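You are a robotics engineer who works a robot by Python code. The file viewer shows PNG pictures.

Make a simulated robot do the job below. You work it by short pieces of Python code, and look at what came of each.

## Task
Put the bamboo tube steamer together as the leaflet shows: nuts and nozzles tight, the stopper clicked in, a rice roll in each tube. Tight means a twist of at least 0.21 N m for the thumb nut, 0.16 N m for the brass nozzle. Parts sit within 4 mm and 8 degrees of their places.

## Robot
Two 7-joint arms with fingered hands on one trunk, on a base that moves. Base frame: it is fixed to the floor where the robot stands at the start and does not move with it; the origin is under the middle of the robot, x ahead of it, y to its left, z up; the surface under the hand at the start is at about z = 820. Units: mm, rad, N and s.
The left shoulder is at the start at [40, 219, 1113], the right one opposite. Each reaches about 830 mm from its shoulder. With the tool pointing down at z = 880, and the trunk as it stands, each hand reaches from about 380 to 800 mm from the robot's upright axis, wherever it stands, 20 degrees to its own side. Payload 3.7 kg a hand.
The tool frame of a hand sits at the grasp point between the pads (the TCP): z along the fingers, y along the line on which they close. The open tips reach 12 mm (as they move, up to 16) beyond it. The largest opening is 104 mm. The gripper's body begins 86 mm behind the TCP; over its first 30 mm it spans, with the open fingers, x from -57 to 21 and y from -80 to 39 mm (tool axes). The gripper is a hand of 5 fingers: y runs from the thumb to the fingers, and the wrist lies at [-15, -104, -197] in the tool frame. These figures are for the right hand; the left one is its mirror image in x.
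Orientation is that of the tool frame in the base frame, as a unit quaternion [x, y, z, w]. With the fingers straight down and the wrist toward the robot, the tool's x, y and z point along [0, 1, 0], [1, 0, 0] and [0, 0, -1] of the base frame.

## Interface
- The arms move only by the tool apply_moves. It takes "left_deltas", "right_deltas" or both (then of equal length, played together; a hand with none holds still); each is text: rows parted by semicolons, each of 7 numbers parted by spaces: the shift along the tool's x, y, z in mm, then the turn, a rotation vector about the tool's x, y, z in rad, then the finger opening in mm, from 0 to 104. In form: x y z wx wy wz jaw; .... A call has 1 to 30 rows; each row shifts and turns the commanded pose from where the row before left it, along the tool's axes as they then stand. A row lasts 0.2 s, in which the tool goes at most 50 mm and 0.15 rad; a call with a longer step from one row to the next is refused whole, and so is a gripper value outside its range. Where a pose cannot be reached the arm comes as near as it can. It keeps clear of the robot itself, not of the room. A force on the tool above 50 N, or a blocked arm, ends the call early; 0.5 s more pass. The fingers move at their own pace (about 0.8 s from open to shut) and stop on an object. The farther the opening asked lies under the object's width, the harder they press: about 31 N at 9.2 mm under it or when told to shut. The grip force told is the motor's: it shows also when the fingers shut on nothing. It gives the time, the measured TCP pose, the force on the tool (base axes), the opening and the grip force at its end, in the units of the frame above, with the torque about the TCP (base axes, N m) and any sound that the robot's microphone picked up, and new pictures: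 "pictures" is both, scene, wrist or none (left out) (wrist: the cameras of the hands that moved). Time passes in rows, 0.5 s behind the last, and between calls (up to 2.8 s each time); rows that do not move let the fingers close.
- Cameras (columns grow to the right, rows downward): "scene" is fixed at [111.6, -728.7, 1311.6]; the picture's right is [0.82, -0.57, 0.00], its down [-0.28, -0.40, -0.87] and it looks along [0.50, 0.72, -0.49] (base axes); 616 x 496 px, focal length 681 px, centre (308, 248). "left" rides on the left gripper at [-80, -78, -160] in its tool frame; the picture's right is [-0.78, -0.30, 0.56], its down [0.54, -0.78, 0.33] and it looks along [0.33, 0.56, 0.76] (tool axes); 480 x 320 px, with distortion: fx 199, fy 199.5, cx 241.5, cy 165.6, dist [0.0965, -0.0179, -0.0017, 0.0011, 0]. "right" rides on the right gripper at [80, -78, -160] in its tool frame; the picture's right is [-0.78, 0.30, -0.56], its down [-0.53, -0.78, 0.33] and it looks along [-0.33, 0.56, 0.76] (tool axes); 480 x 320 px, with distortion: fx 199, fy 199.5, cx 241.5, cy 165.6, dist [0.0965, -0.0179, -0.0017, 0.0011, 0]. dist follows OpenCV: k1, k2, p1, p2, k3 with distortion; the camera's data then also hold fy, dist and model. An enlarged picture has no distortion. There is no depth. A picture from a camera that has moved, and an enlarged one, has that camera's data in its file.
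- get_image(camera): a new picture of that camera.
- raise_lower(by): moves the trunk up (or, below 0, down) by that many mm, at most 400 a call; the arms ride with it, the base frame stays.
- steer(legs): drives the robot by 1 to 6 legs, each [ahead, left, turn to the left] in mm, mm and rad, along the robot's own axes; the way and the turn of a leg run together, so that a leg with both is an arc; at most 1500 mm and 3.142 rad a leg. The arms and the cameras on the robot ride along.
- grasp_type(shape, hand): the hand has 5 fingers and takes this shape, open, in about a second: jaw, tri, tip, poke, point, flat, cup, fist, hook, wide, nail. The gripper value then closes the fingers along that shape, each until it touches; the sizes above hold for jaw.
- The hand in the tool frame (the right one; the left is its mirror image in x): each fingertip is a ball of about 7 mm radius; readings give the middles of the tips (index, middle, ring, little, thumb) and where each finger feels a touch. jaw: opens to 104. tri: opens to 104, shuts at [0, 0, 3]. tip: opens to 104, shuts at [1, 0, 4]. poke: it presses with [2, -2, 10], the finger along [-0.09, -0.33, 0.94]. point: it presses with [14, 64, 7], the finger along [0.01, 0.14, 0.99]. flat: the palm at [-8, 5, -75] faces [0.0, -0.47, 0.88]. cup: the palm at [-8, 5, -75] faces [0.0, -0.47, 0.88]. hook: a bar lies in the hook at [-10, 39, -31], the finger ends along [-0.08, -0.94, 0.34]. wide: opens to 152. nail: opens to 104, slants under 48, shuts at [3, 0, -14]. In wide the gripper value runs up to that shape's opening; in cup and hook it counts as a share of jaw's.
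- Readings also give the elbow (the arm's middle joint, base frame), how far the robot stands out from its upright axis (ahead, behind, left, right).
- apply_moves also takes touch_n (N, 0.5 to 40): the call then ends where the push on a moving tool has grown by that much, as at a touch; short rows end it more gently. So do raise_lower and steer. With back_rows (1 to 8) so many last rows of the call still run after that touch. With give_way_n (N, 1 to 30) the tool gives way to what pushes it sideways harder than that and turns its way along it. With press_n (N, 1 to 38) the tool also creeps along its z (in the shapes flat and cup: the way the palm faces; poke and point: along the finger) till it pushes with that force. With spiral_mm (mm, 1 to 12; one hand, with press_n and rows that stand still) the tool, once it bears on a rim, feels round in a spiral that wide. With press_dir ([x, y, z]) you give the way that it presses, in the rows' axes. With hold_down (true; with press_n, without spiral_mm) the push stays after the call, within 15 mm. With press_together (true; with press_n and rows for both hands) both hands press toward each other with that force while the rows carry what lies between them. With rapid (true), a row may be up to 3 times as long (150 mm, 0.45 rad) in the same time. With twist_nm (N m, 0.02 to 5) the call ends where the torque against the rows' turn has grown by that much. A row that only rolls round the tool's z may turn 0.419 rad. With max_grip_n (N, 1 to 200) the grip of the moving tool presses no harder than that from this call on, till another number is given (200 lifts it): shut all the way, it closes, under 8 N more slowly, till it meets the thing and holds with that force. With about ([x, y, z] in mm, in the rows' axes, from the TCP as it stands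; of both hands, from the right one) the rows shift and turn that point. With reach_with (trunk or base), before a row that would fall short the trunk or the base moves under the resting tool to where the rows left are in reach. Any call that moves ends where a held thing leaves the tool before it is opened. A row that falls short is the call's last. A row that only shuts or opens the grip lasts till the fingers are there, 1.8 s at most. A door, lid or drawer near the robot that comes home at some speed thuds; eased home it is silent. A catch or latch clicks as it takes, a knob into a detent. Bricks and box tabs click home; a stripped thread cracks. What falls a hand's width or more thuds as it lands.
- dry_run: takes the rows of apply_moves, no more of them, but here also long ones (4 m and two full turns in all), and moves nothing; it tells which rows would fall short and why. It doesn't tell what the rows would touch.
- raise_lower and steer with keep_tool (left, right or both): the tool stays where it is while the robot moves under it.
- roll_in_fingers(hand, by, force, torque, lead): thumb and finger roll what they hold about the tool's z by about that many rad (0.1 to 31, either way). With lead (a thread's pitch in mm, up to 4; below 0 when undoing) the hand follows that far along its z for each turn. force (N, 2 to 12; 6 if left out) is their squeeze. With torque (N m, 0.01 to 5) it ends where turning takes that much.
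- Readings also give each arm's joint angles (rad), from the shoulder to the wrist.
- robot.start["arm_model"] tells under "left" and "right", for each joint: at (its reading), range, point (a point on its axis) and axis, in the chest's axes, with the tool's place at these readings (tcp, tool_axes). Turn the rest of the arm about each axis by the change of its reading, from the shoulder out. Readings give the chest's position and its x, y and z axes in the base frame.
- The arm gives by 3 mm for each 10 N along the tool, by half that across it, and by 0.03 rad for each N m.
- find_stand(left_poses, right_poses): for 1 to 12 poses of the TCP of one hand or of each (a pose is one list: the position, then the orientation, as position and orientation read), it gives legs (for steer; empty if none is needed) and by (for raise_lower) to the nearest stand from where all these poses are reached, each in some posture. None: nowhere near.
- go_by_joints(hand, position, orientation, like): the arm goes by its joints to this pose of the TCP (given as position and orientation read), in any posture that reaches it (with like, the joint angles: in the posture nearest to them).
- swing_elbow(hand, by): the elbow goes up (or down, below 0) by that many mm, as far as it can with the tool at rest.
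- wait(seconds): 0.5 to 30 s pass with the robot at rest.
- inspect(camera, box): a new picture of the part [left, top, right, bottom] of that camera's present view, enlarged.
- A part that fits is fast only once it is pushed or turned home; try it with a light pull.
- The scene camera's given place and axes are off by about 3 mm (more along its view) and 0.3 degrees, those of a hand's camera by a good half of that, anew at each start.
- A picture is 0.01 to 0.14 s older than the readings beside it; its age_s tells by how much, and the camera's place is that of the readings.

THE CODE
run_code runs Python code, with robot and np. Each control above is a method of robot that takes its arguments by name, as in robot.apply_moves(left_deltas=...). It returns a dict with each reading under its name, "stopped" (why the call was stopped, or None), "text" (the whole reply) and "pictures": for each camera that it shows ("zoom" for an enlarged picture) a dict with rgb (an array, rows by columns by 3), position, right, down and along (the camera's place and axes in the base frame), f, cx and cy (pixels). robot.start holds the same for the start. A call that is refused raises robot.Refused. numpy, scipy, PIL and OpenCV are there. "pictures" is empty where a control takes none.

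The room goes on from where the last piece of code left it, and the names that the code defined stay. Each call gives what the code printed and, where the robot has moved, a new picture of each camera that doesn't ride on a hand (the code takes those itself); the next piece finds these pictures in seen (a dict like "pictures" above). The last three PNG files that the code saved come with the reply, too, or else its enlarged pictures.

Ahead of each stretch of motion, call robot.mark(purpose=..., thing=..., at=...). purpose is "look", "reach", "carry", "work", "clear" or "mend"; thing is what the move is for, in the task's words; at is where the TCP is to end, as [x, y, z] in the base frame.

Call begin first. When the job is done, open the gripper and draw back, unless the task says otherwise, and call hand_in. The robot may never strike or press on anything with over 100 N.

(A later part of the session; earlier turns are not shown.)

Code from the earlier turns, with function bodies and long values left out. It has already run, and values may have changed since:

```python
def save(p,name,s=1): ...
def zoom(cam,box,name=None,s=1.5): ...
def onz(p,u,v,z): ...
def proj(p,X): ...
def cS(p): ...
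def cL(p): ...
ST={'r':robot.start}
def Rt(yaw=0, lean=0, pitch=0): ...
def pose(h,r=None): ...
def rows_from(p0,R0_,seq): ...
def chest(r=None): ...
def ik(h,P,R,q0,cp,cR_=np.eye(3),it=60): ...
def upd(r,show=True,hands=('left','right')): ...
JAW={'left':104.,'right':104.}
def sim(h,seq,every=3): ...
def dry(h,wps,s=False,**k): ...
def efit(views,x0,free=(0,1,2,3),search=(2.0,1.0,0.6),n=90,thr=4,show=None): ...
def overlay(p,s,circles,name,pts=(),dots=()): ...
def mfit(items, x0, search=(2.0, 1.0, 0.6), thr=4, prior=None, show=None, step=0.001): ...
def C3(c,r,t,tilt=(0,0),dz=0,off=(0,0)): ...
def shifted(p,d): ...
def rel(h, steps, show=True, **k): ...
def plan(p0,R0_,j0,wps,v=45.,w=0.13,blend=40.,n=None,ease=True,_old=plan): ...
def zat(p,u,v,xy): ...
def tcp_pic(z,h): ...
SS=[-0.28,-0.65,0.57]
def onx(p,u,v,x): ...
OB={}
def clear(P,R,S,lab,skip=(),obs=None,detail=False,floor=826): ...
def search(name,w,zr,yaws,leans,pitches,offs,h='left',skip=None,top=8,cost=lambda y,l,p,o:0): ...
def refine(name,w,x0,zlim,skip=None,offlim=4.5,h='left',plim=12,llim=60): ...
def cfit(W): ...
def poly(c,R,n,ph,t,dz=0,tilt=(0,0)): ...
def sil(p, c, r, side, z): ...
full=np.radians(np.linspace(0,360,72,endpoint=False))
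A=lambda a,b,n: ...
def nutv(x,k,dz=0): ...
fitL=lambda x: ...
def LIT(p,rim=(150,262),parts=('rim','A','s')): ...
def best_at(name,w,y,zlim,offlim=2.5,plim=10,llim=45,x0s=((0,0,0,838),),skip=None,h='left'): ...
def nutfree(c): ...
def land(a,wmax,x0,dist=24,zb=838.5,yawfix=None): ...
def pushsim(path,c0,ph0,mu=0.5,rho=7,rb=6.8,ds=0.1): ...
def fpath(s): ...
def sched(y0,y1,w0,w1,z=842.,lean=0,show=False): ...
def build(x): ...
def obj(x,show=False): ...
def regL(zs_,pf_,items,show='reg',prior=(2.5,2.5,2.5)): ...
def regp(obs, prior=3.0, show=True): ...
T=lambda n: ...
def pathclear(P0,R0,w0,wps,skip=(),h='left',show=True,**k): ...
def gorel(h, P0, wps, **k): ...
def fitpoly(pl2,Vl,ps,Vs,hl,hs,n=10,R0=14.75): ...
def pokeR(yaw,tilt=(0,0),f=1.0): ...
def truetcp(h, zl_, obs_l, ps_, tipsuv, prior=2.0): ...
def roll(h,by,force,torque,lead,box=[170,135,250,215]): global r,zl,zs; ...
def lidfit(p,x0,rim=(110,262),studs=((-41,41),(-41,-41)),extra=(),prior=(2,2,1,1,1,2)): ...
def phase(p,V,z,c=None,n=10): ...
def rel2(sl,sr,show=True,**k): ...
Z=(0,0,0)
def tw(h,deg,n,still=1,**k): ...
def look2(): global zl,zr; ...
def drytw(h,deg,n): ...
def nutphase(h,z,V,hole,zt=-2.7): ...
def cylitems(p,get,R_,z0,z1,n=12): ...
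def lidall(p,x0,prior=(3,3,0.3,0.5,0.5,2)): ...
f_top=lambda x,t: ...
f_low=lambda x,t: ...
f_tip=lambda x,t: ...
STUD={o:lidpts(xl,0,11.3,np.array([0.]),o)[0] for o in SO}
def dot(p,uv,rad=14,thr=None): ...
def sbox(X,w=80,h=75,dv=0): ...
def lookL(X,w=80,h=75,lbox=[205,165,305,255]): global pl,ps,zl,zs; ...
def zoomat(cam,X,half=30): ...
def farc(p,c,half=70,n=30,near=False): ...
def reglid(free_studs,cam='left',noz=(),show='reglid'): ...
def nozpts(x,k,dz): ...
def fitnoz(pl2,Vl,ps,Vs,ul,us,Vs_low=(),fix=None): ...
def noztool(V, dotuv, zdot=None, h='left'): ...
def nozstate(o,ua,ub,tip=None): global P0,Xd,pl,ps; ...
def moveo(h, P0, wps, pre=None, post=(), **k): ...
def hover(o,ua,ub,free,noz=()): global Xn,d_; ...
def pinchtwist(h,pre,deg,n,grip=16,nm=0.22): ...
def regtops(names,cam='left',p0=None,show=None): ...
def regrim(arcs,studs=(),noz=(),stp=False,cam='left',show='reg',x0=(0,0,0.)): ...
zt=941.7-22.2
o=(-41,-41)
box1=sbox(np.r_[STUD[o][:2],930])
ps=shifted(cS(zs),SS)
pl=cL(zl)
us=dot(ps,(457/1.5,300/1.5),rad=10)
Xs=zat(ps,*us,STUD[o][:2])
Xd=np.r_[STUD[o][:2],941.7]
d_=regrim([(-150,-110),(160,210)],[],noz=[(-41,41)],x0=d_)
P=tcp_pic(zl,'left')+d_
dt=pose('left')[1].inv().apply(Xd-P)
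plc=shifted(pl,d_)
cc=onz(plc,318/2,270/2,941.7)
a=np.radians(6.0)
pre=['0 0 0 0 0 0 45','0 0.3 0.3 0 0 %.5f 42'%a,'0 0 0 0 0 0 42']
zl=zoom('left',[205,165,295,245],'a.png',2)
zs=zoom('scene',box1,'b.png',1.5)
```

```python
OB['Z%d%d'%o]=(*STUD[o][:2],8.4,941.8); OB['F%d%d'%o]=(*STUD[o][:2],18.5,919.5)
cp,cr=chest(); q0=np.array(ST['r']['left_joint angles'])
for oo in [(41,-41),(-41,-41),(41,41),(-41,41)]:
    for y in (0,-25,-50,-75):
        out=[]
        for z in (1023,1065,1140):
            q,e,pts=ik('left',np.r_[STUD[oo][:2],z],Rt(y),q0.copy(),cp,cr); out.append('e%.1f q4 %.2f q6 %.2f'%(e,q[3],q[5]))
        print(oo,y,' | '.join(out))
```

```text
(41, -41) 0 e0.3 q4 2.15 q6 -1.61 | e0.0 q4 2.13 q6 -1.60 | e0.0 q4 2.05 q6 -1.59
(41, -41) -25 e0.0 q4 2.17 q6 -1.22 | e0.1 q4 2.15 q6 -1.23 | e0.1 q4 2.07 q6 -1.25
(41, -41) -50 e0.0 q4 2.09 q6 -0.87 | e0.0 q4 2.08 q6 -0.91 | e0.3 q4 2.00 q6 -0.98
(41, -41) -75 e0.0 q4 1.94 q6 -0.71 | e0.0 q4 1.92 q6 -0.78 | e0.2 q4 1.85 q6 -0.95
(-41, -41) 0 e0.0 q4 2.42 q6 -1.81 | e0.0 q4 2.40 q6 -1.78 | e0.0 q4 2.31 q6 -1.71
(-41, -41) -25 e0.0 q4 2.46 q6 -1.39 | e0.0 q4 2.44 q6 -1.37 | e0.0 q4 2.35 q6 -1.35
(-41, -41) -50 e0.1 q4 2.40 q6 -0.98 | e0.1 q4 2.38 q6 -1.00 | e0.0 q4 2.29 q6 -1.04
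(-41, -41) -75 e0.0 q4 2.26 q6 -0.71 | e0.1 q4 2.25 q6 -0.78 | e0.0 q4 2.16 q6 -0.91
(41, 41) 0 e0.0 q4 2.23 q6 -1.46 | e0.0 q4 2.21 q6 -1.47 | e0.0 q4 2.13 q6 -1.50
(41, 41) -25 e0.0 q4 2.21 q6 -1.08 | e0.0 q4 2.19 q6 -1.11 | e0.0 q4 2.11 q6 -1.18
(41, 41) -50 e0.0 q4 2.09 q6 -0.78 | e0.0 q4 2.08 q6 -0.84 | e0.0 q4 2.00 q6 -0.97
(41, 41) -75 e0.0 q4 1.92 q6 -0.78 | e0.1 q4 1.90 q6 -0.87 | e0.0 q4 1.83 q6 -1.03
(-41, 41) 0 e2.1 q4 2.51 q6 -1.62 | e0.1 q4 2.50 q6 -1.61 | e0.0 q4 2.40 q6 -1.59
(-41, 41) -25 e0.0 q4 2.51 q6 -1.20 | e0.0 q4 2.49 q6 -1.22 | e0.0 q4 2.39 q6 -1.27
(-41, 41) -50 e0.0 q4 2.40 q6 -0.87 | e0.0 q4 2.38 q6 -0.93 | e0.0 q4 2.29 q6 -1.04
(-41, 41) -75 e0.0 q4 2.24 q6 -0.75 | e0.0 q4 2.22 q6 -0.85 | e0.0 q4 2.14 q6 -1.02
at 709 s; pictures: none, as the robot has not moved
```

```python
P0=np.array([484.2,18.3,919.7]); R0=pose('left')[1]
nm='T1'; c=np.array(OB[nm][:2]); Rg=Rt(-50); Pg=np.r_[c,930]+Rg.apply([0.4,0,0])
wps=[(P0+[0,0,54],R0,43),(np.array([575,180,985]),Rt(-60),40),(Pg+[-3,-8,42],Rg,40),(Pg,Rg,40)]
seq,m=pathclear(P0,R0,43,wps,v=38,blend=25); sim('left',seq)
res=dry('left',wps,v=38,blend=25)
```

```text
[484.2  18.3 934.6] yaw -74 43 [('F-41-41', 'index', 8.3), ('Z-41-41', 'index', 13.1), ('pot', 'thumb', 17.0)]
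[485.8  21.2 963.8] yaw -73 43 [('Z-41-41', 'index', 18.8), ('F-41-41', 'index', 34.7), ('STP', 'thumb', 36.7)]
[502.   50.1 975.9] yaw -71 42 [('Z-4141', 'thumb', 25.7), ('STP', 'index', 27.5), ('Z-41-41', 'index', 29.6)]
[520.2  82.4 978.2] yaw -68 42 [('STP', 'index', 21.6), ('Z-4141', 'thumb', 26.5), ('F-4141', 'thumb', 47.9)]
[538.4 114.7 980.4] yaw -66 41 [('Z4141', 'index', 34.0), ('STP', 'index', 36.7), ('earA', 'thumb', 42.7)]
[556.5 147.1 982.7] yaw -63 41 [('Z4141', 'index', 41.8), ('earA', 'thumb', 44.1), ('F4141', 'index', 56.4)]
[573.4 180.1 984.1] yaw -60 40 [('earA', 'index', 51.2), ('Z4141', 'index', 68.0), ('pot', 'index', 71.5)]
[585.  215.2 981.8] yaw -58 40 [('earA', 'index', 63.6), ('R1', 'thumb', 67.1), ('pot', 'index', 89.2)]
[595.2 250.8 978.6] yaw -55 40 [('R1', 'thumb', 45.4), ('T1', 'thumb', 59.9), ('earA', 'index', 88.0)]
[605.3 286.4 975.3] yaw -53 40 [('T1', 'thumb', 34.9), ('R1', 'thumb', 40.0), ('R2', 'thumb', 60.9)]
[614.9 319.6 964.7] yaw -50 40 [('T1', 'thumb', 19.3), ('R2', 'thumb', 37.7), ('T2', 'thumb', 42.5)]
[617.8 328.4 942.1] yaw -50 40 [('T1', 'thumb', 6.6), ('R2', 'thumb', 21.8), ('T2', 'thumb', 26.7)]
[618.7 330.8 930. ] yaw -50 40 [('T1', 'thumb', 7.6), ('R2', 'thumb', 17.2), ('T2', 'thumb', 22.0)]
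   0 [484.  18. 935.] e0.0 elb [ 424.  398. 1224.] [ 1.67  0.77 -1.98  2.23  1.22 -0.63  0.31]
   3 [520.  82. 978.] e0.0 elb [ 374.  442. 1248.] [ 1.81  0.97 -1.98  2.19  1.55 -0.68  0.01]
   6 [573. 180. 984.] e0.0 elb [ 324.  475. 1237.] [ 1.82  1.16 -1.97  2.    1.79 -0.75 -0.33]
   9 [605. 286. 975.] e0.0 elb [ 288.  491. 1225.] [ 1.79  1.29 -1.95  1.77  1.96 -0.83 -0.62]
   12 [619. 331. 930.] e0.3 elb [ 291.  490. 1213.] [ 1.67  1.28 -1.96  1.61  2.06 -0.76 -0.81]
13 rows: every row is in reach
at 709 s; pictures: scene
```

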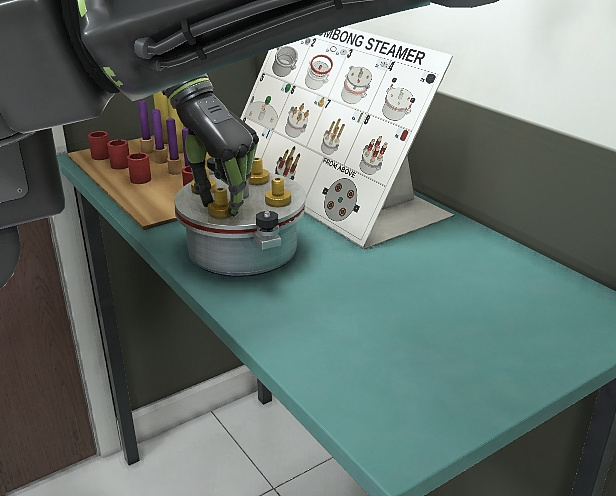

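```python
robot.mark(purpose='reach',thing='bamboo tube',at=Pg.round(1).tolist())
wps=[(P0+[0,0,54],R0,43),(np.array([575,180,985]),Rt(-60),43),(Pg+[-2,-6,48],Rg,43),(Pg+[0,0,26],Rg,43)]
r=moveo('left',P0,wps,pre=43,v=38,blend=25)
def tubetop(nm,x0=(0,0,-1.),show='tube'):
    # offset of the left camera, from the top of the tube under the hand and the tops near it
    global zl,pl
    zl=zoom('left',[205,165,325,255],'a.png',2); pl=cL(zl); X=np.array([*OB[nm][:2],OB[nm][3]])
    return X
X=tubetop(nm); zs=zoom('scene',sbox(X),'b.png',1.5); ps=shifted(cS(zs),SS)
```

```text
left p [619.5 327.9 960.4] yaw -51.0 z [ 0.  0. -1.] F [-0.2, -0.6, 0.1] T [0.0, 0.01, -0.02] w 43.6 g 0.0 elb [287.2, 494.3, 1218.3] q [1.73, 1.299, -1.929, 1.649, 2.032, -0.834, -0.756]
  * left joints allow a turn about the tool's z of : [2.443, -3.316]
  t 714.0 chest [145.3, -22.5, 1206.7]
at 714 s; pictures: scene, a.png, b.png
```

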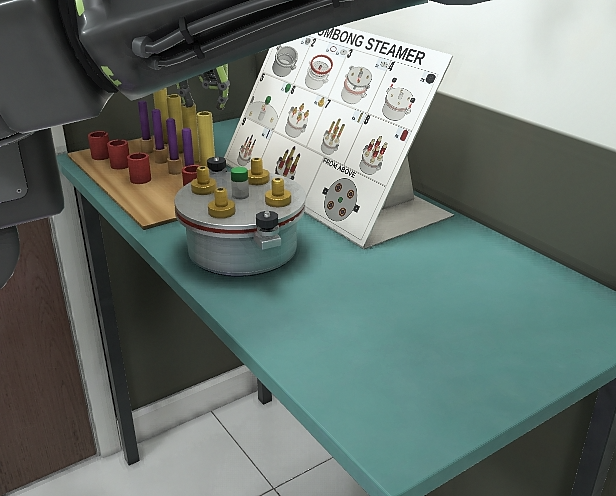

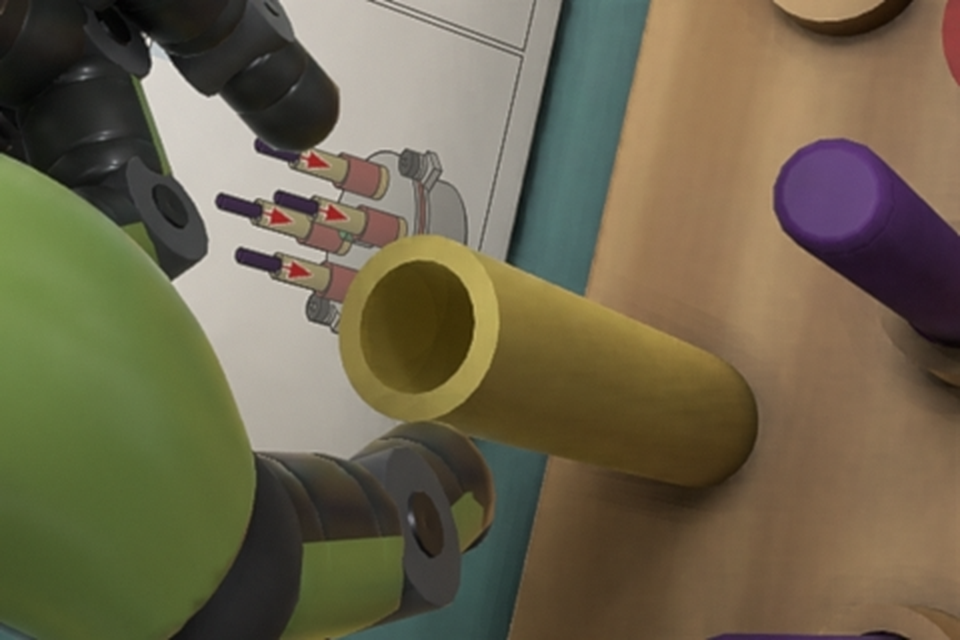

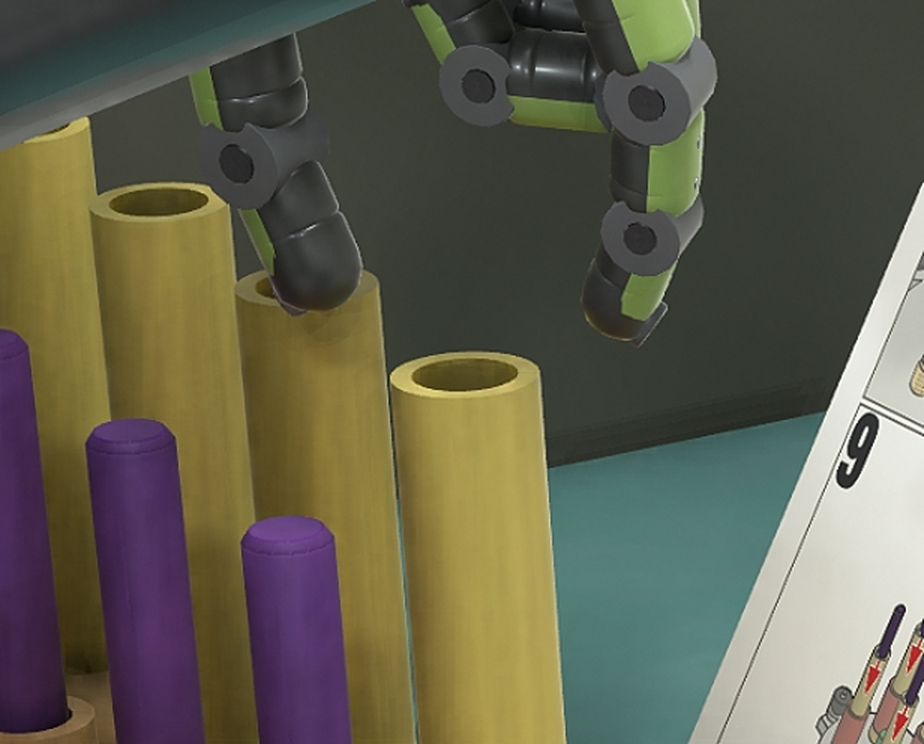

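```python
def neararc(p,X,span=70):
    a=np.degrees(np.arctan2(p['position'][1]-X[1],p['position'][0]-X[0])); return A(a-span,a+span,30)
def fittube(nm,show='tube'):
    X=np.array([*OB[nm][:2],OB[nm][3]]); B=np.r_[X[:2],826]
    it=[((lambda x:shifted(pl,x[:3])),lambda x,t:C3(X,13.15,t,(0,0),0),full[::2]),((lambda x:shifted(pl,x[:3])),lambda x,t:C3(X,x[3],t,(0,0),0),full[::2]),((lambda x:shifted(pl,x[:3])),lambda x,t:C3(B,13.15,t,(0,0),0),neararc(pl,B))]
    x=mfit(it,[0,0,-1.5,9.35],search=(4,2,1,.6),prior=(3,3,3,1),show=show); return tcp_pic(zl,'left')+x[:3],x
P0,x=fittube('T1'); print(P0)
xs=efit([ps],[*X,13.15],free=(0,1),show='scene top')
ft=np.array(ST['r']['left_fingertips']); R=pose('left')[1]
print(proj(ps,P0+R.apply(ft[4]))*1.5,proj(ps,P0+R.apply(ft[0]))*1.5)
overlay(shifted(pl,x[:3]),2,[],'a.png',dots=[C3(X,13.15,full,(0,0),0),C3(X,x[3],full,(0,0),0),C3(X,13.15,full,(0,0),-111)])
```

```text
tube [ 1.67 -0.06 -0.53  9.41] [(34, 0.05), (36, 0.02), (29, 0.04)]
[620.94 327.94 957.45]
scene top [618.4  330.48 937.    13.15] n [89] med 0.02 in 1.00
[[325.92 267.35]] [[624.02 301.66]]
at 714 s; pictures: a.png
```

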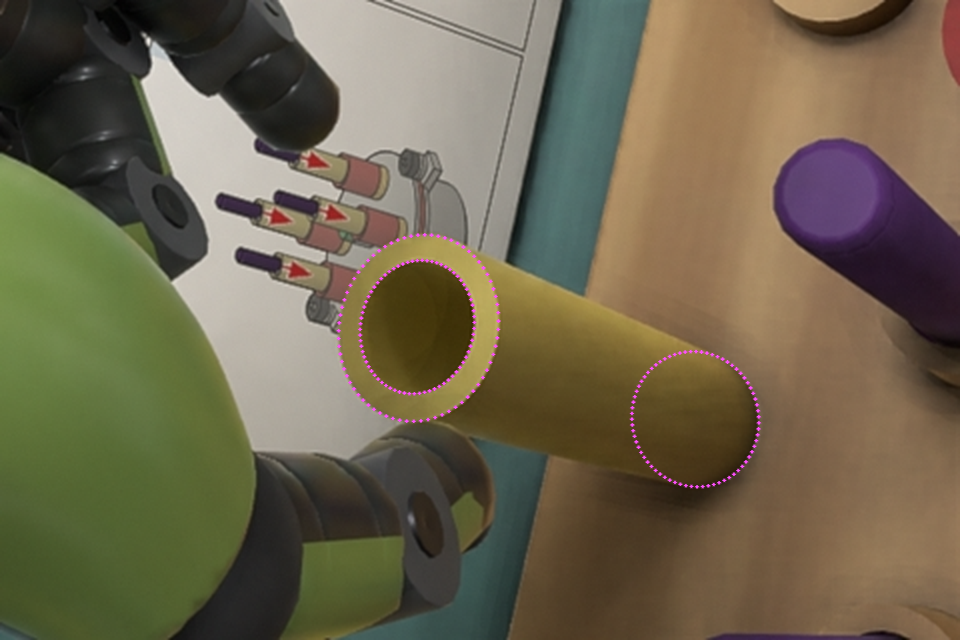

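```python
Pg=np.r_[c,930]+Rg.apply([0.4,0.4,0])
r=moveo('left',P0,[(Pg+[0,0,15],Rg,40),(Pg,Rg,36)],v=9,blend=8)
zl=zoom('left',[205,165,325,255],'a.png',2); pl=cL(zl); P0,x=fittube('T1'); print(P0,'top in tool',pose('left')[1].inv().apply(X-P0))
```

```text
left p [617.7 331.  931. ] yaw -49.9 z [-0. -0. -1.] F [-0.6, 0.0, 0.7] T [0.0, 0.0, -0.02] w 37.4 g 0.1 elb [287.8, 495.8, 1210.3] q [1.663, 1.295, -1.937, 1.639, 2.033, -0.768, -0.778]
  * left joints allow a turn about the tool's z of : [2.443, -3.316]
  t 715.3 chest [145.4, -22.4, 1206.7]
tube [ 0.07 -0.02 -0.35  9.39] [(33, 0.04), (34, 0.03), (27, 0.04)]
[619.   330.23 930.43] top in tool [-0.3  -0.58 -6.57]
at 715 s; pictures: scene, a.png
```

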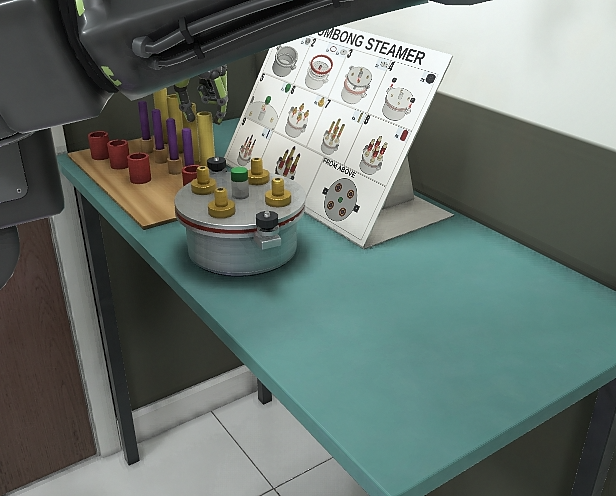

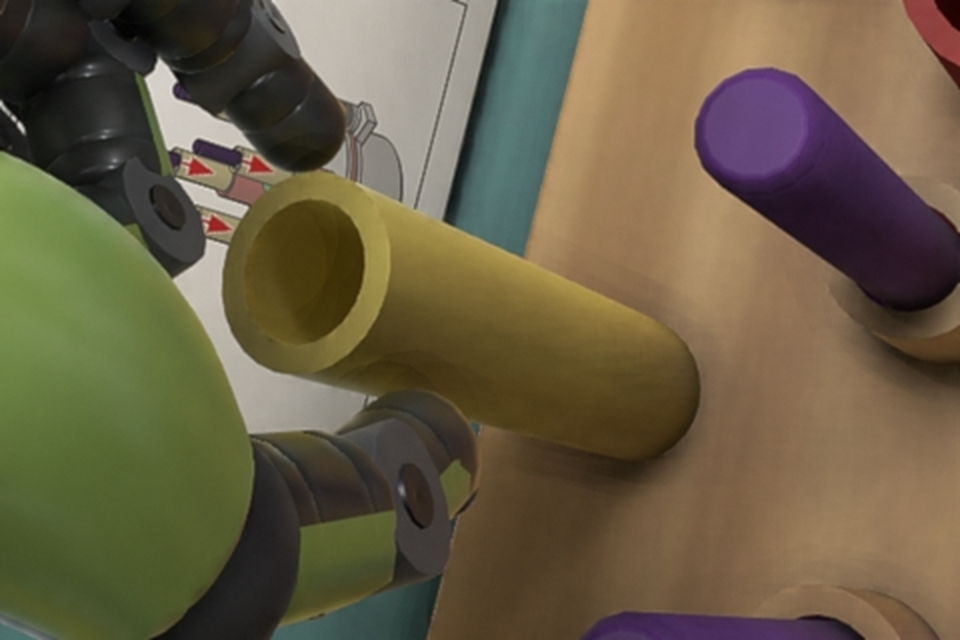

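```python
r=rel('left',[(Z,None,0),(Z,None,0)],max_grip_n=6); print(r['left_fingertips'])
zl=zoom('left',[205,165,325,255],'a.png',2); pl=cL(zl)
def tubeintool(top0,bot0,show='held',L=111.,R=13.15,Ri=9.4,botarc=None):
    # top and foot of the held tube in the tool frame, from the hand picture
    Pp=tcp_pic(zl,'left'); Rm=pose('left')[1]
    def cir(x,t,r,s):
        a=np.array([x[3],x[4],1.]); a/=np.linalg.norm(a); e1=np.cross([0,1,0],a); e1/=np.linalg.norm(e1); e2=np.cross(a,e1)
        return Rm.apply(x[:3]+a*s+r*(np.outer(np.cos(t),e1)+np.outer(np.sin(t),e2)))+Pp
    ba=A(224-70,224+70,30) if botarc is None else botarc
    it=[(pl,lambda x,t:cir(x,t,R,0),full[::2]),(pl,lambda x,t:cir(x,t,Ri,0),full[::2]),(pl,lambda x,t:cir(x,t,R,L),ba)]
    x=mfit(it,[*top0,(bot0[0]-top0[0])/L,(bot0[1]-top0[1])/L],search=(3,1.5,1,.6),prior=(2,2,1,.03,.03),show=show)
    a=np.array([x[3],x[4],1.]); a/=np.linalg.norm(a); print('top',x[:3].round(2),'foot',(x[:3]+a*L).round(2))
    overlay(pl,2,[],'a.png',dots=[cir(x,full,R,0),cir(x,full,Ri,0),cir(x,ba,R,L)])
    return x[:3],x[:3]+a*L
tt,tb=tubeintool((-0.3,-0.6,-6.6),(-0.3,-0.6))
OB.pop('T1'); R0=pose('left')[1]
o=(41,-41); Rp=Rt(-50); Pp=np.r_[STUD[o][:2],941.8+104.4+9]
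wps=[(P0+[0,0,45],R0,0),(np.array([600,200,1062]),Rp,0),(np.array([567,12,1068]),Rp,0),(Pp,Rp,0)]
def tubeclear(seq,L=104.4,R=13.2,skip=()):
    S=np.array([[0,0,z,R] for z in np.arange(0,L-R,8)]+[[9*np.cos(t),9*np.sin(t),L-4,4.2] for t in np.arange(0,6.28,.6)]+[[0,0,L-6,6]])
    return [clear(P,Q,S,np.array(['held']*len(S)),skip,detail=True)[0] for P,Q,j in seq]
seq=plan(P0,R0,0,wps,v=30,blend=25); print(tubeclear(seq)); sim('left',seq); res=dry('left',wps,v=30,blend=25)
```

```text
left p [617.9 331.  931.3] yaw -49.9 z [-0. -0. -1.] F [-0.6, -0.2, 0.7] T [0.0, 0.03, -0.03] w 20.9 g 5.4 elb [287.8, 495.8, 1210.3] q [1.663, 1.295, -1.937, 1.639, 2.033, -0.768, -0.778]
  * left_mean force : [-0.19, -0.2, -0.03]
  * left_touch : [[0.8, 10.5, 4.3], None, None, None, [1.1, -11.4, 3.2]]
  * right_mean force : [-0.16, 0.02, 0.16]
  * left joints allow a turn about the tool's z of : [2.443, -3.316]
  t 716.8 chest [145.4, -22.4, 1206.7]
[[0.3, 16.4, 4.2], [9.5, -4.1, -50.8], [25.4, -6.4, -59.2], [36.6, -7.5, -64.4], [0.4, -18.8, 3.3]]
held [ 0.38 -0.85 -7.37 -0.   -0.01] [(36, 0.04), (32, 0.04), (27, 0.02)]
top [ 0.38 -0.85 -7.37] foot [ -0.08  -1.98 103.62]
[('floor', 'held', 13.1), ('H1', 'held', 33.1), ('R1', 'held', 28.8), ('R1', 'held', 25.4), ('R1', 'held', 33.3), ('R1', 'held', 48.9), ('earA', 'held', 60.5), ('earA', 'held', 47.5), ('earA', 'held', 37.9), ('earA', 'held', 36.7), ('Z4141', 'held', 20.5), ('Z4141', 'held', 19.3), ('Z4141', 'held', 23.1), ('Z41-41', 'held', 21.6), ('Z41-41', 'held', 15.4), ('Z41-41', 'held', 8.8)]
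   0 [619. 330. 942.] e0.1 elb [ 289.  495. 1212.] [ 1.68  1.3  -1.93  1.64  2.03 -0.79 -0.77]
   3 [ 613.  289. 1003.] e0.0 elb [ 289.  494. 1228.] [ 1.82  1.29 -1.9   1.78  1.93 -0.89 -0.52]
   6 [ 603.  219. 1049.] e0.0 elb [ 311.  483. 1248.] [ 1.93  1.2  -1.87  1.92  1.83 -0.92 -0.21]
   9 [ 589.  138. 1064.] e0.0 elb [ 351.  458. 1272.] [ 1.97  1.04 -1.88  2.04  1.7  -0.88  0.12]
   12 [ 575.   55. 1067.] e0.0 elb [ 399.  411. 1297.] [ 1.99  0.81 -1.87  2.08  1.55 -0.84  0.46]
   15 [ 565.    3. 1055.] e0.2 elb [ 430.  371. 1305.] [ 1.97  0.65 -1.87  2.08  1.43 -0.82  0.68]
16 rows: every row is in reach
at 717 s; pictures: scene, a.png
```

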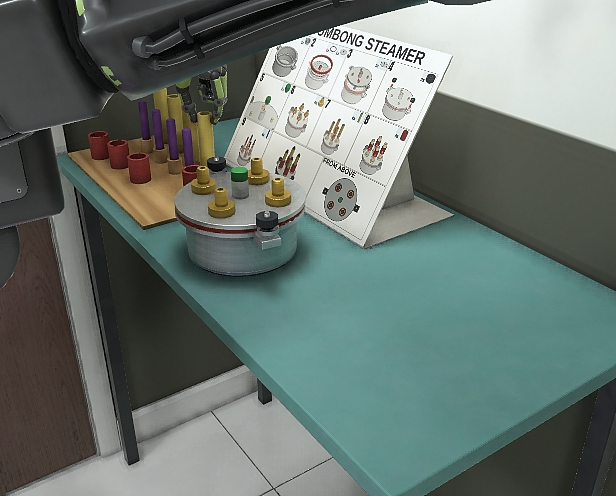

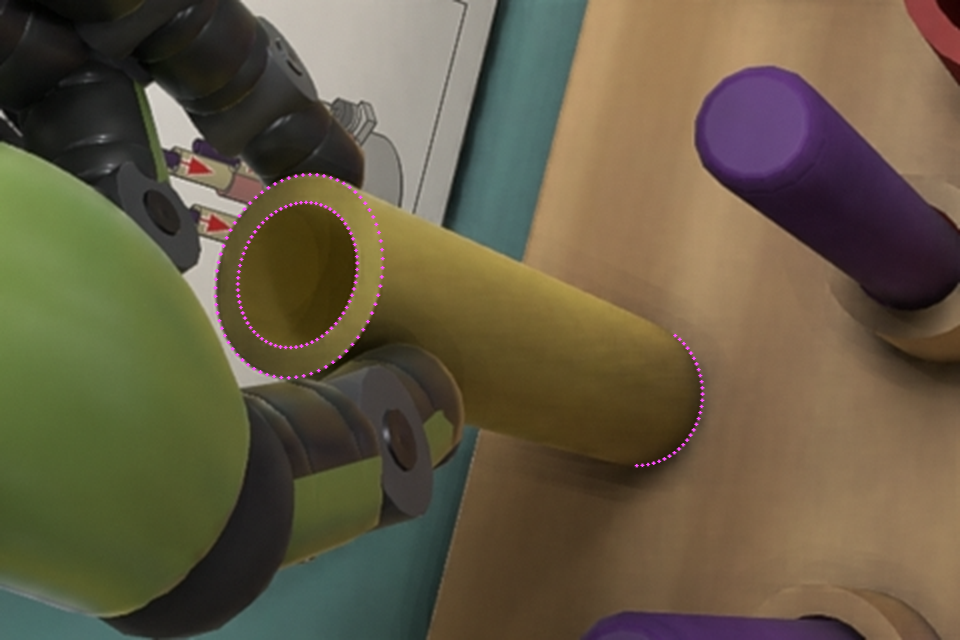

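```python
robot.mark(purpose='carry',thing='bamboo tube',at=[*STUD[o][:2].round(1).tolist(),1023])
Pp=np.r_[STUD[o][:2],941.8+9]-Rp.apply(tb); wps[-1]=(Pp,Rp,0)
seq=[(P0+[0,0,3],R0,0),(P0+[0,0,11],R0,0)]+plan(P0+[0,0,11],R0,0,wps,v=30,blend=25)
r=robot.apply_moves(left_deltas=rows_from(P0,R0,seq)); upd(r,hands=('left',)); print(r['left_fingertips'])
zl=zoom('left',[205,165,325,255],'a.png',2); pl=cL(zl); tt,tb=tubeintool(tt,tb)
zs=zoom('scene',sbox(np.r_[STUD[o][:2],948]),'b.png',1.5); ps=shifted(cS(zs),SS)
```

```text
STOPPED: stopped in row 5 (left hand): the held thing left the tool; the commanded pose is now the measured one
left p [618.2 329.6 959.5] yaw -49.9 z [ 0. -0. -1.] F [-0.3, -0.2, 0.0] T [0.03, -0.04, 0.01] w 7.3 g 0.0 elb [281.9, 498.5, 1217.1] q [1.696, 1.312, -1.883, 1.662, 2.005, -0.843, -0.723]
  * left joints allow a turn about the tool's z of : [2.443, -3.316]
  * stopped in row 5 (left hand) : the held thing left the tool; the commanded pose is now the measured one
  t 718.2 chest [145.6, -22.1, 1206.7]
[[-1.2, 10.8, 3.6], [8.5, -2.7, -47.1], [25.3, -6.2, -55.2], [37.4, -7.8, -61.9], [0.6, -11.3, 3.1]]
held [ 0.85  1.71 -7.59 -0.04 -0.07] [(19, 0.17), (10, 0.18), (6, 0.17)]
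top [ 0.85  1.71 -7.59] foot [ -3.73  -6.16 103.03]
at 719 s; pictures: scene, a.png, b.png
```

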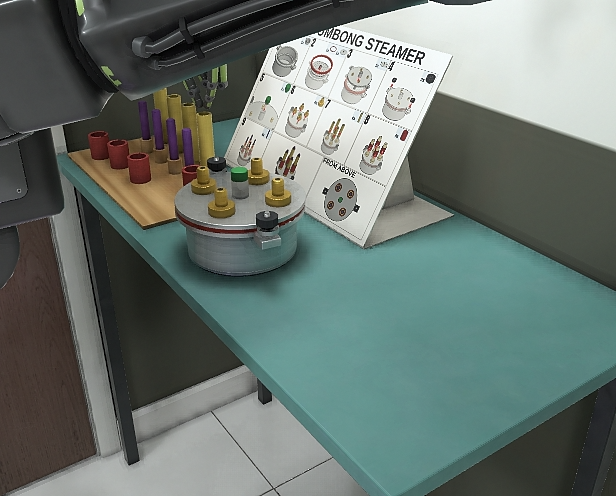

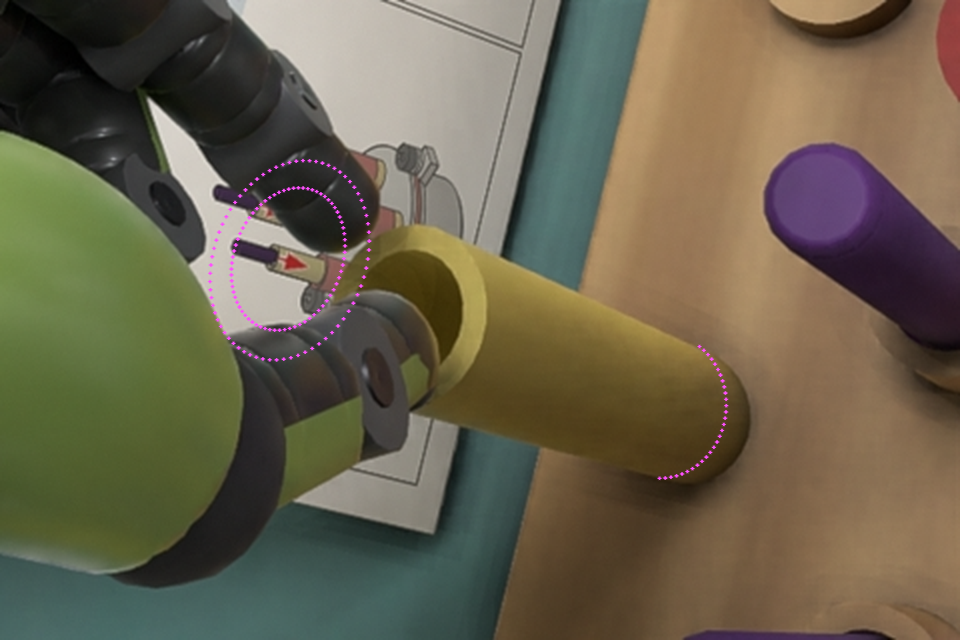

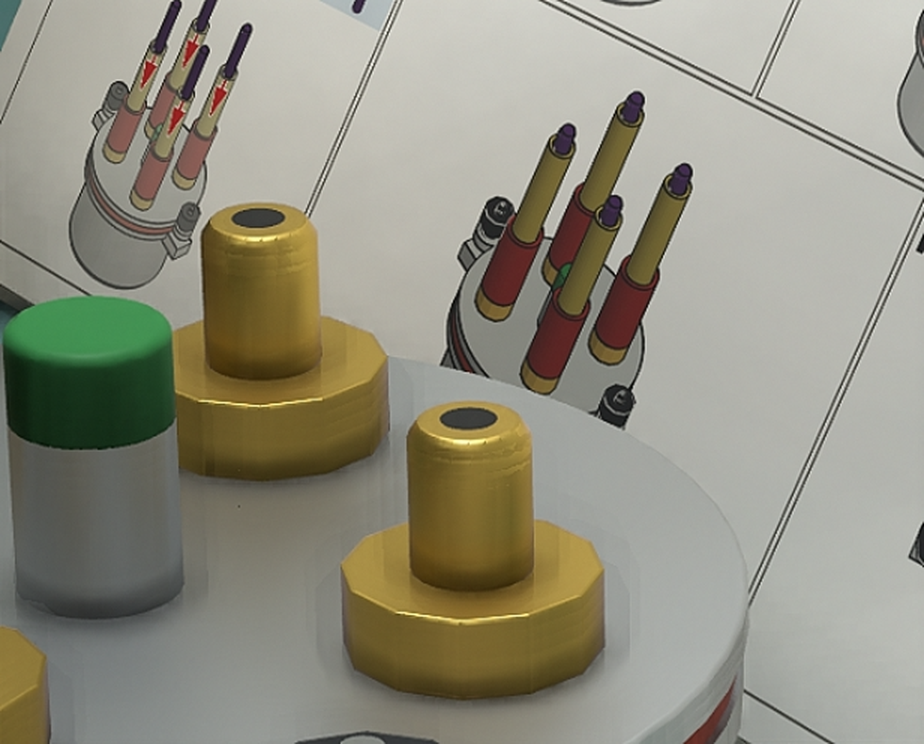

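```python
OB['T1']=(618.4,330.5,13.15,937); X=np.array([618.4,330.5,937.])
print(r['text'])
zs=zoom('scene',sbox(X,60,56),'b.png',1.5); ps=shifted(cS(zs),SS)
xs=efit([ps],[*X,13.15],free=(0,1),show='scene top')
z2=zoom('left',[270,195,320,235],'a.png',2)
z3=zoom('scene',sbox(np.array([618.4,394,840]),60,56),'c.png',1.5)
```

```text
time_s: 718.2
left_position: [618.2, 329.6, 959.5]
left_orientation: [0.939, 0.343, 0.0, 0.002]
left_ft_force: [-0.3, -0.2, 0.0]
left_wrist_torque: [0.03, -0.04, 0.01]
left_gripper_width: 7.3
left_grasp_force: 0.0
left_shape: tip
left_fingertips: [[-1.2, 10.8, 3.6], [8.5, -2.7, -47.1], [25.3, -6.2, -55.2], [37.4, -7.8, -61.9], [0.6, -11.3, 3.1]]
left_joint angles: [1.696, 1.312, -1.883, 1.662, 2.005, -0.843, -0.723]
left_elbow: [281.9, 498.5, 1217.1]
right_position: [601.5, -150.3, 1269.7]
right_orientation: [0.61, 0.793, 0.0, -0.002]
right_ft_force: [-0.5, 0.2, 0.7]
right_wrist_torque: [-0.03, -0.01, 0.02]
right_gripper_width: 34.3
right_grasp_force: 0.0
right_shape: tip
right_fingertips: [[0.3, 25.4, 3.6], [-9.2, -3.7, -47.2], [-25.7, -6.9, -54.1], [-36.1, -7.8, -62.3], [0.0, -26.1, 3.5]]
right_joint angles: [1.881, 0.648, -1.07, 1.784, -1.686, 1.777, -2.29]
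right_elbow: [430.9, -421.9, 1297.8]
left joints allow a turn about the tool's z of: [2.443, -3.316]
trunk travel left (down, up): [-445.0, 26.0]
robot x, y, heading: [144.3, -24.6, -0.007]
stands out: [538.0, 310.0, 586.0, 470.0]
chest position: [145.6, -22.1, 1206.7]
chest axes: [[1.0, -0.0014, -0.0024], [0.0014, 1.0, -0.0014], [0.0024, 0.0014, 1.0]]
stopped in row 5 (left hand): the held thing left the tool; the commanded pose is now the measured one
scene top [617.84 330.26 937.    13.15] n [88] med 0.03 in 0.99
at 719 s; pictures: b.png, a.png, c.png
```

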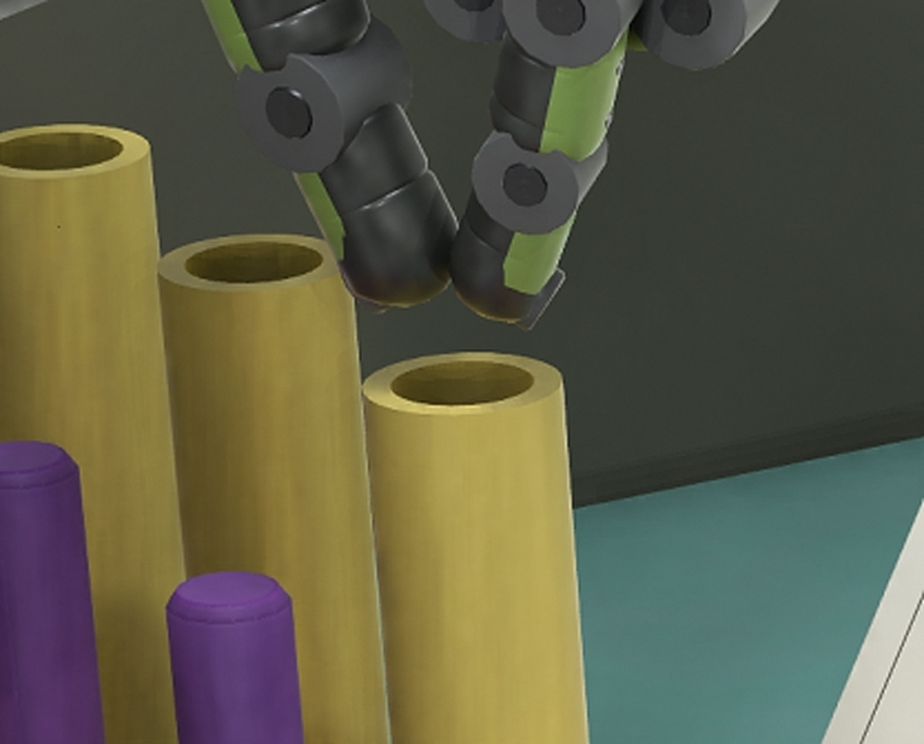

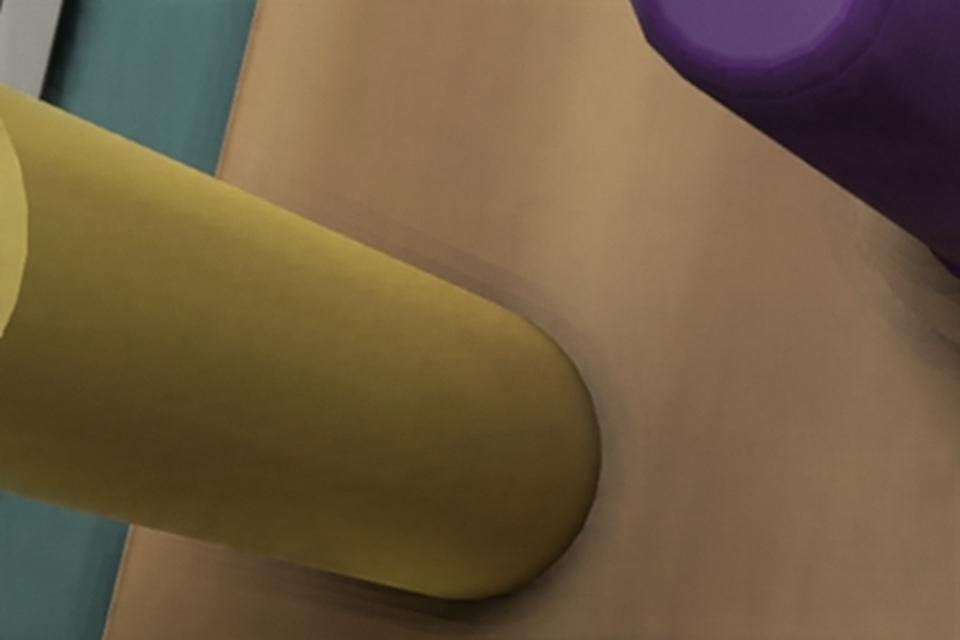

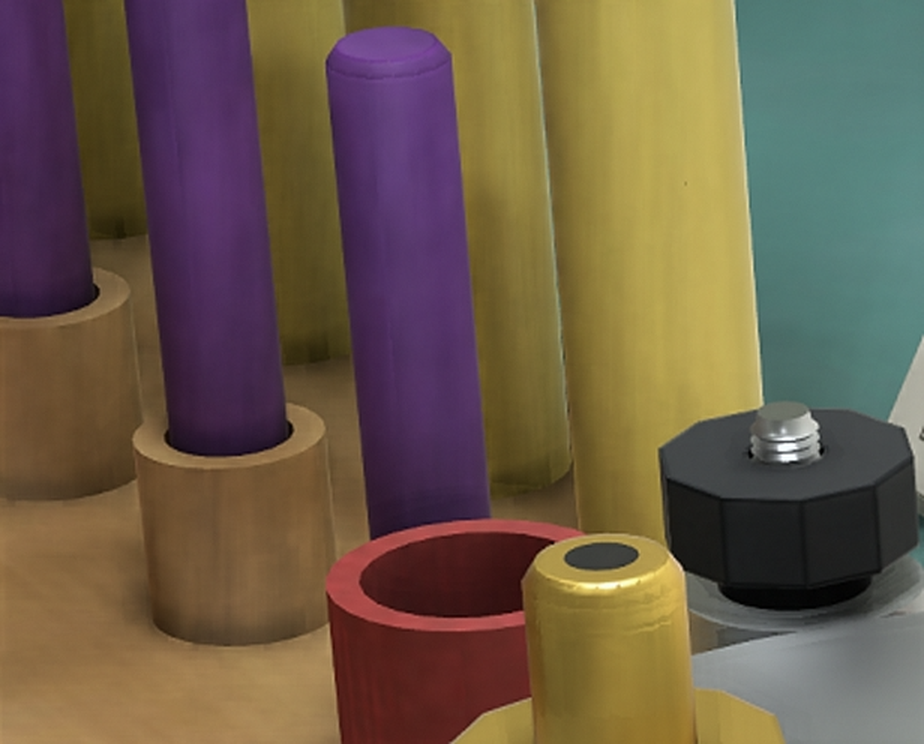

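```python
c=np.array([617.85,330.25]); OB['T1']=(*c,13.15,937); X=np.r_[c,937.]
robot.mark(purpose='mend',thing='bamboo tube',at=[*c.round(1).tolist(),924])
P0=pose('left')[0]+[1.3,-0.8,-0.8]; JAW['left']=7
Pg=np.r_[c,924]+Rg.apply([0.2,0.5,0])
r=moveo('left',P0,[(Pg+[0,0,22],Rg,42),(Pg,Rg,36)],pre=42,v=10,blend=8)
zl=zoom('left',[205,165,325,255],'a.png',2); pl=cL(zl); P0,x=fittube('T1'); print(P0,'top in tool',pose('left')[1].inv().apply(X-P0))
```

```text
left p [616.2 331.1 923.4] yaw -49.9 z [-0. -0. -1.] F [0.0, 0.3, 0.4] T [-0.02, 0.0, -0.01] w 34.3 g 0.0 elb [288.6, 493.7, 1206.5] q [1.609, 1.297, -1.892, 1.637, 2.019, -0.761, -0.778]
  * left joints allow a turn about the tool's z of : [2.443, -3.316]
  t 721.2 chest [145.4, -22.4, 1206.7]
tube [ 3.99 -0.38 -4.75 10.88] [(13, 0.23), (19, 0.1), (29, 0.05)]
[619.66 329.67 918.74] top in tool [ -1.05  -1.59 -18.26]
at 721 s; pictures: scene, a.png
```

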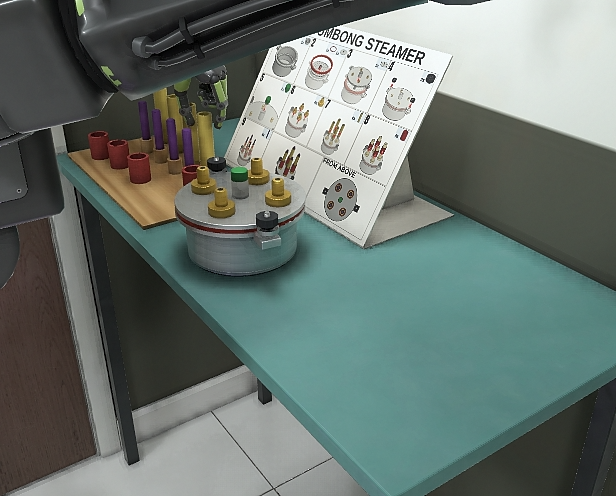

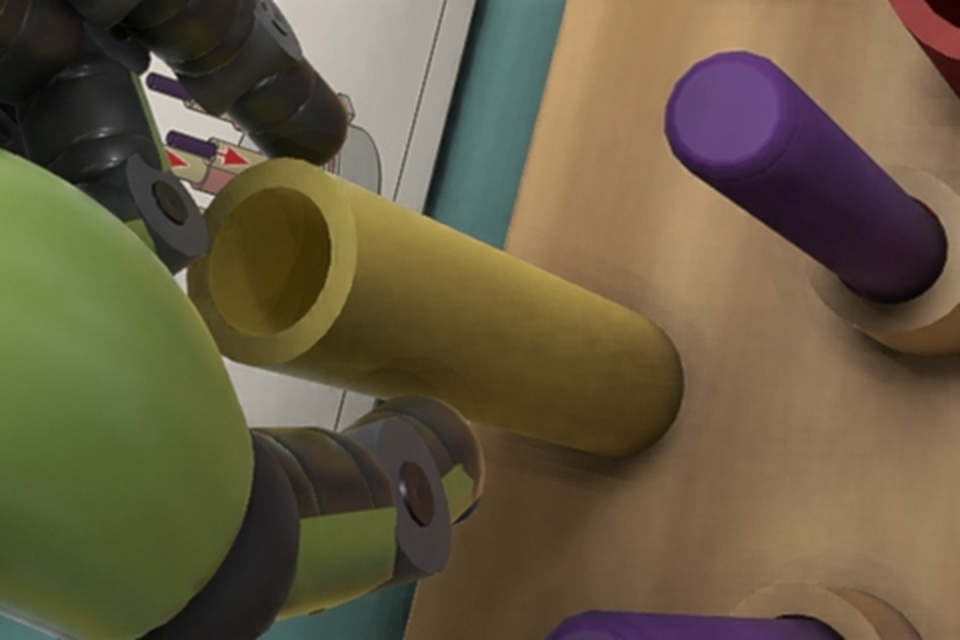

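```python
def fittube(nm,uv=None,show='tube',dz=-0.7):
    X=np.array([*OB[nm][:2],OB[nm][3]]); B=np.r_[X[:2],826]; x0=np.array([0,0,dz])
    if uv is not None: x0[:2]=(X-onz(shifted(pl,x0),uv[0]/2,uv[1]/2,X[2]))[:2]
    f=lambda x:shifted(pl,x[:3])
    it=[(f,lambda x,t:C3(X,13.15,t,(0,0),0),full[::2]),(f,lambda x,t:C3(X,9.4,t,(0,0),0),full[::2]),(f,lambda x,t:C3(B,13.15,t,(0,0),0),neararc(pl,B))]
    x=mfit(it,x0,search=(1.6,1,.6),prior=(3,3,3),show=show); return tcp_pic(zl,'left')+x[:3],x
P0,x=fittube('T1',(272,260)); print(P0,'top in tool',pose('left')[1].inv().apply(X-P0))
```

```text
tube [ 2.16 -0.22  0.09] [(30, 0.05), (34, 0.04), (29, 0.05)]
[617.83 329.83 923.58] top in tool [  0.25  -0.29 -13.42]
at 721 s; pictures: none, as the robot has not moved
```

```python
r=rel('left',[(Z,None,0),(Z,None,0),(Z,None,0)],max_grip_n=7.9); print(r['left_fingertips'])
zl=zoom('left',[205,165,325,255],'a.png',2); pl=cL(zl); tt,tb=tubeintool((0.3,-0.5,-13.4),(0.2,-0.5))
r=rel('left',[((0,0,1.5),)]*4+[(Z,)]*3); print(r['left_fingertips'])
zl=zoom('left',[205,165,325,255],'a.png',2); pl=cL(zl); tt,tb=tubeintool(tt,tb)
zs=zoom('scene',sbox(X,60,56),'b.png',1.5)
```

```text
left p [615.9 330.7 923.8] yaw -49.9 z [-0. -0. -1.] F [-1.5, -1.2, 0.9] T [-0.01, -0.01, 0.0] w 15.4 g 4.5 elb [288.6, 493.7, 1206.5] q [1.609, 1.297, -1.892, 1.637, 2.019, -0.761, -0.778]
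  * left_mean force : [-0.69, -0.51, 0.2]
  * left_touch : [[3.9, 5.5, 3.1], None, None, None, [5.5, -11.2, 3.5]]
  * right_mean force : [-0.07, 0.11, 0.0]
  * left joints allow a turn about the tool's z of : [2.443, -3.316]
  t 722.9 chest [145.0, -22.7, 1206.7]
[[-0.8, 9.4, 3.1], [7.8, -3.9, -55.3], [24.3, -7.6, -61.8], [35.4, -6.8, -67.4], [-0.9, -15.2, 2.0]]
held [ -3.23  -2.86 -16.33   0.04   0.01] [(16, 0.06), (11, 0.2), (28, 0.1)]
top [ -3.23  -2.86 -16.33] foot [ 1.36 -1.85 94.57]
left p [617.5 329.4 932. ] yaw -49.9 z [-0. -0. -1.] F [-2.3, -1.5, -0.1] T [-0.02, 0.0, -0.01] w 7.0 g 4.9 elb [286.3, 495.4, 1206.5] q [1.62, 1.3, -1.885, 1.642, 2.014, -0.777, -0.766]
  * left_mean force : [-1.67, -0.99, 0.07]
  * left_touch : [[1.9, 0.6, 3.6], None, None, None, [1.9, -3.6, 2.2]]
  * right_mean force : [-0.1, -0.02, 0.41]
  * left joints allow a turn about the tool's z of : [2.443, -3.316]
  t 724.8 chest [145.0, -22.7, 1206.7]
[[-2.0, 4.1, 2.3], [7.8, -3.9, -55.3], [25.0, -4.7, -62.3], [35.4, -6.8, -67.4], [-1.0, -10.5, 2.2]]
held [ -4.23  -2.13 -16.33   0.04  -0.02] [(16, 0.08), (12, 0.1), (29, 0.16)]
top [ -4.23  -2.13 -16.33] foot [ 0.56 -3.92 94.55]
at 725 s; pictures: scene, a.png, b.png
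```

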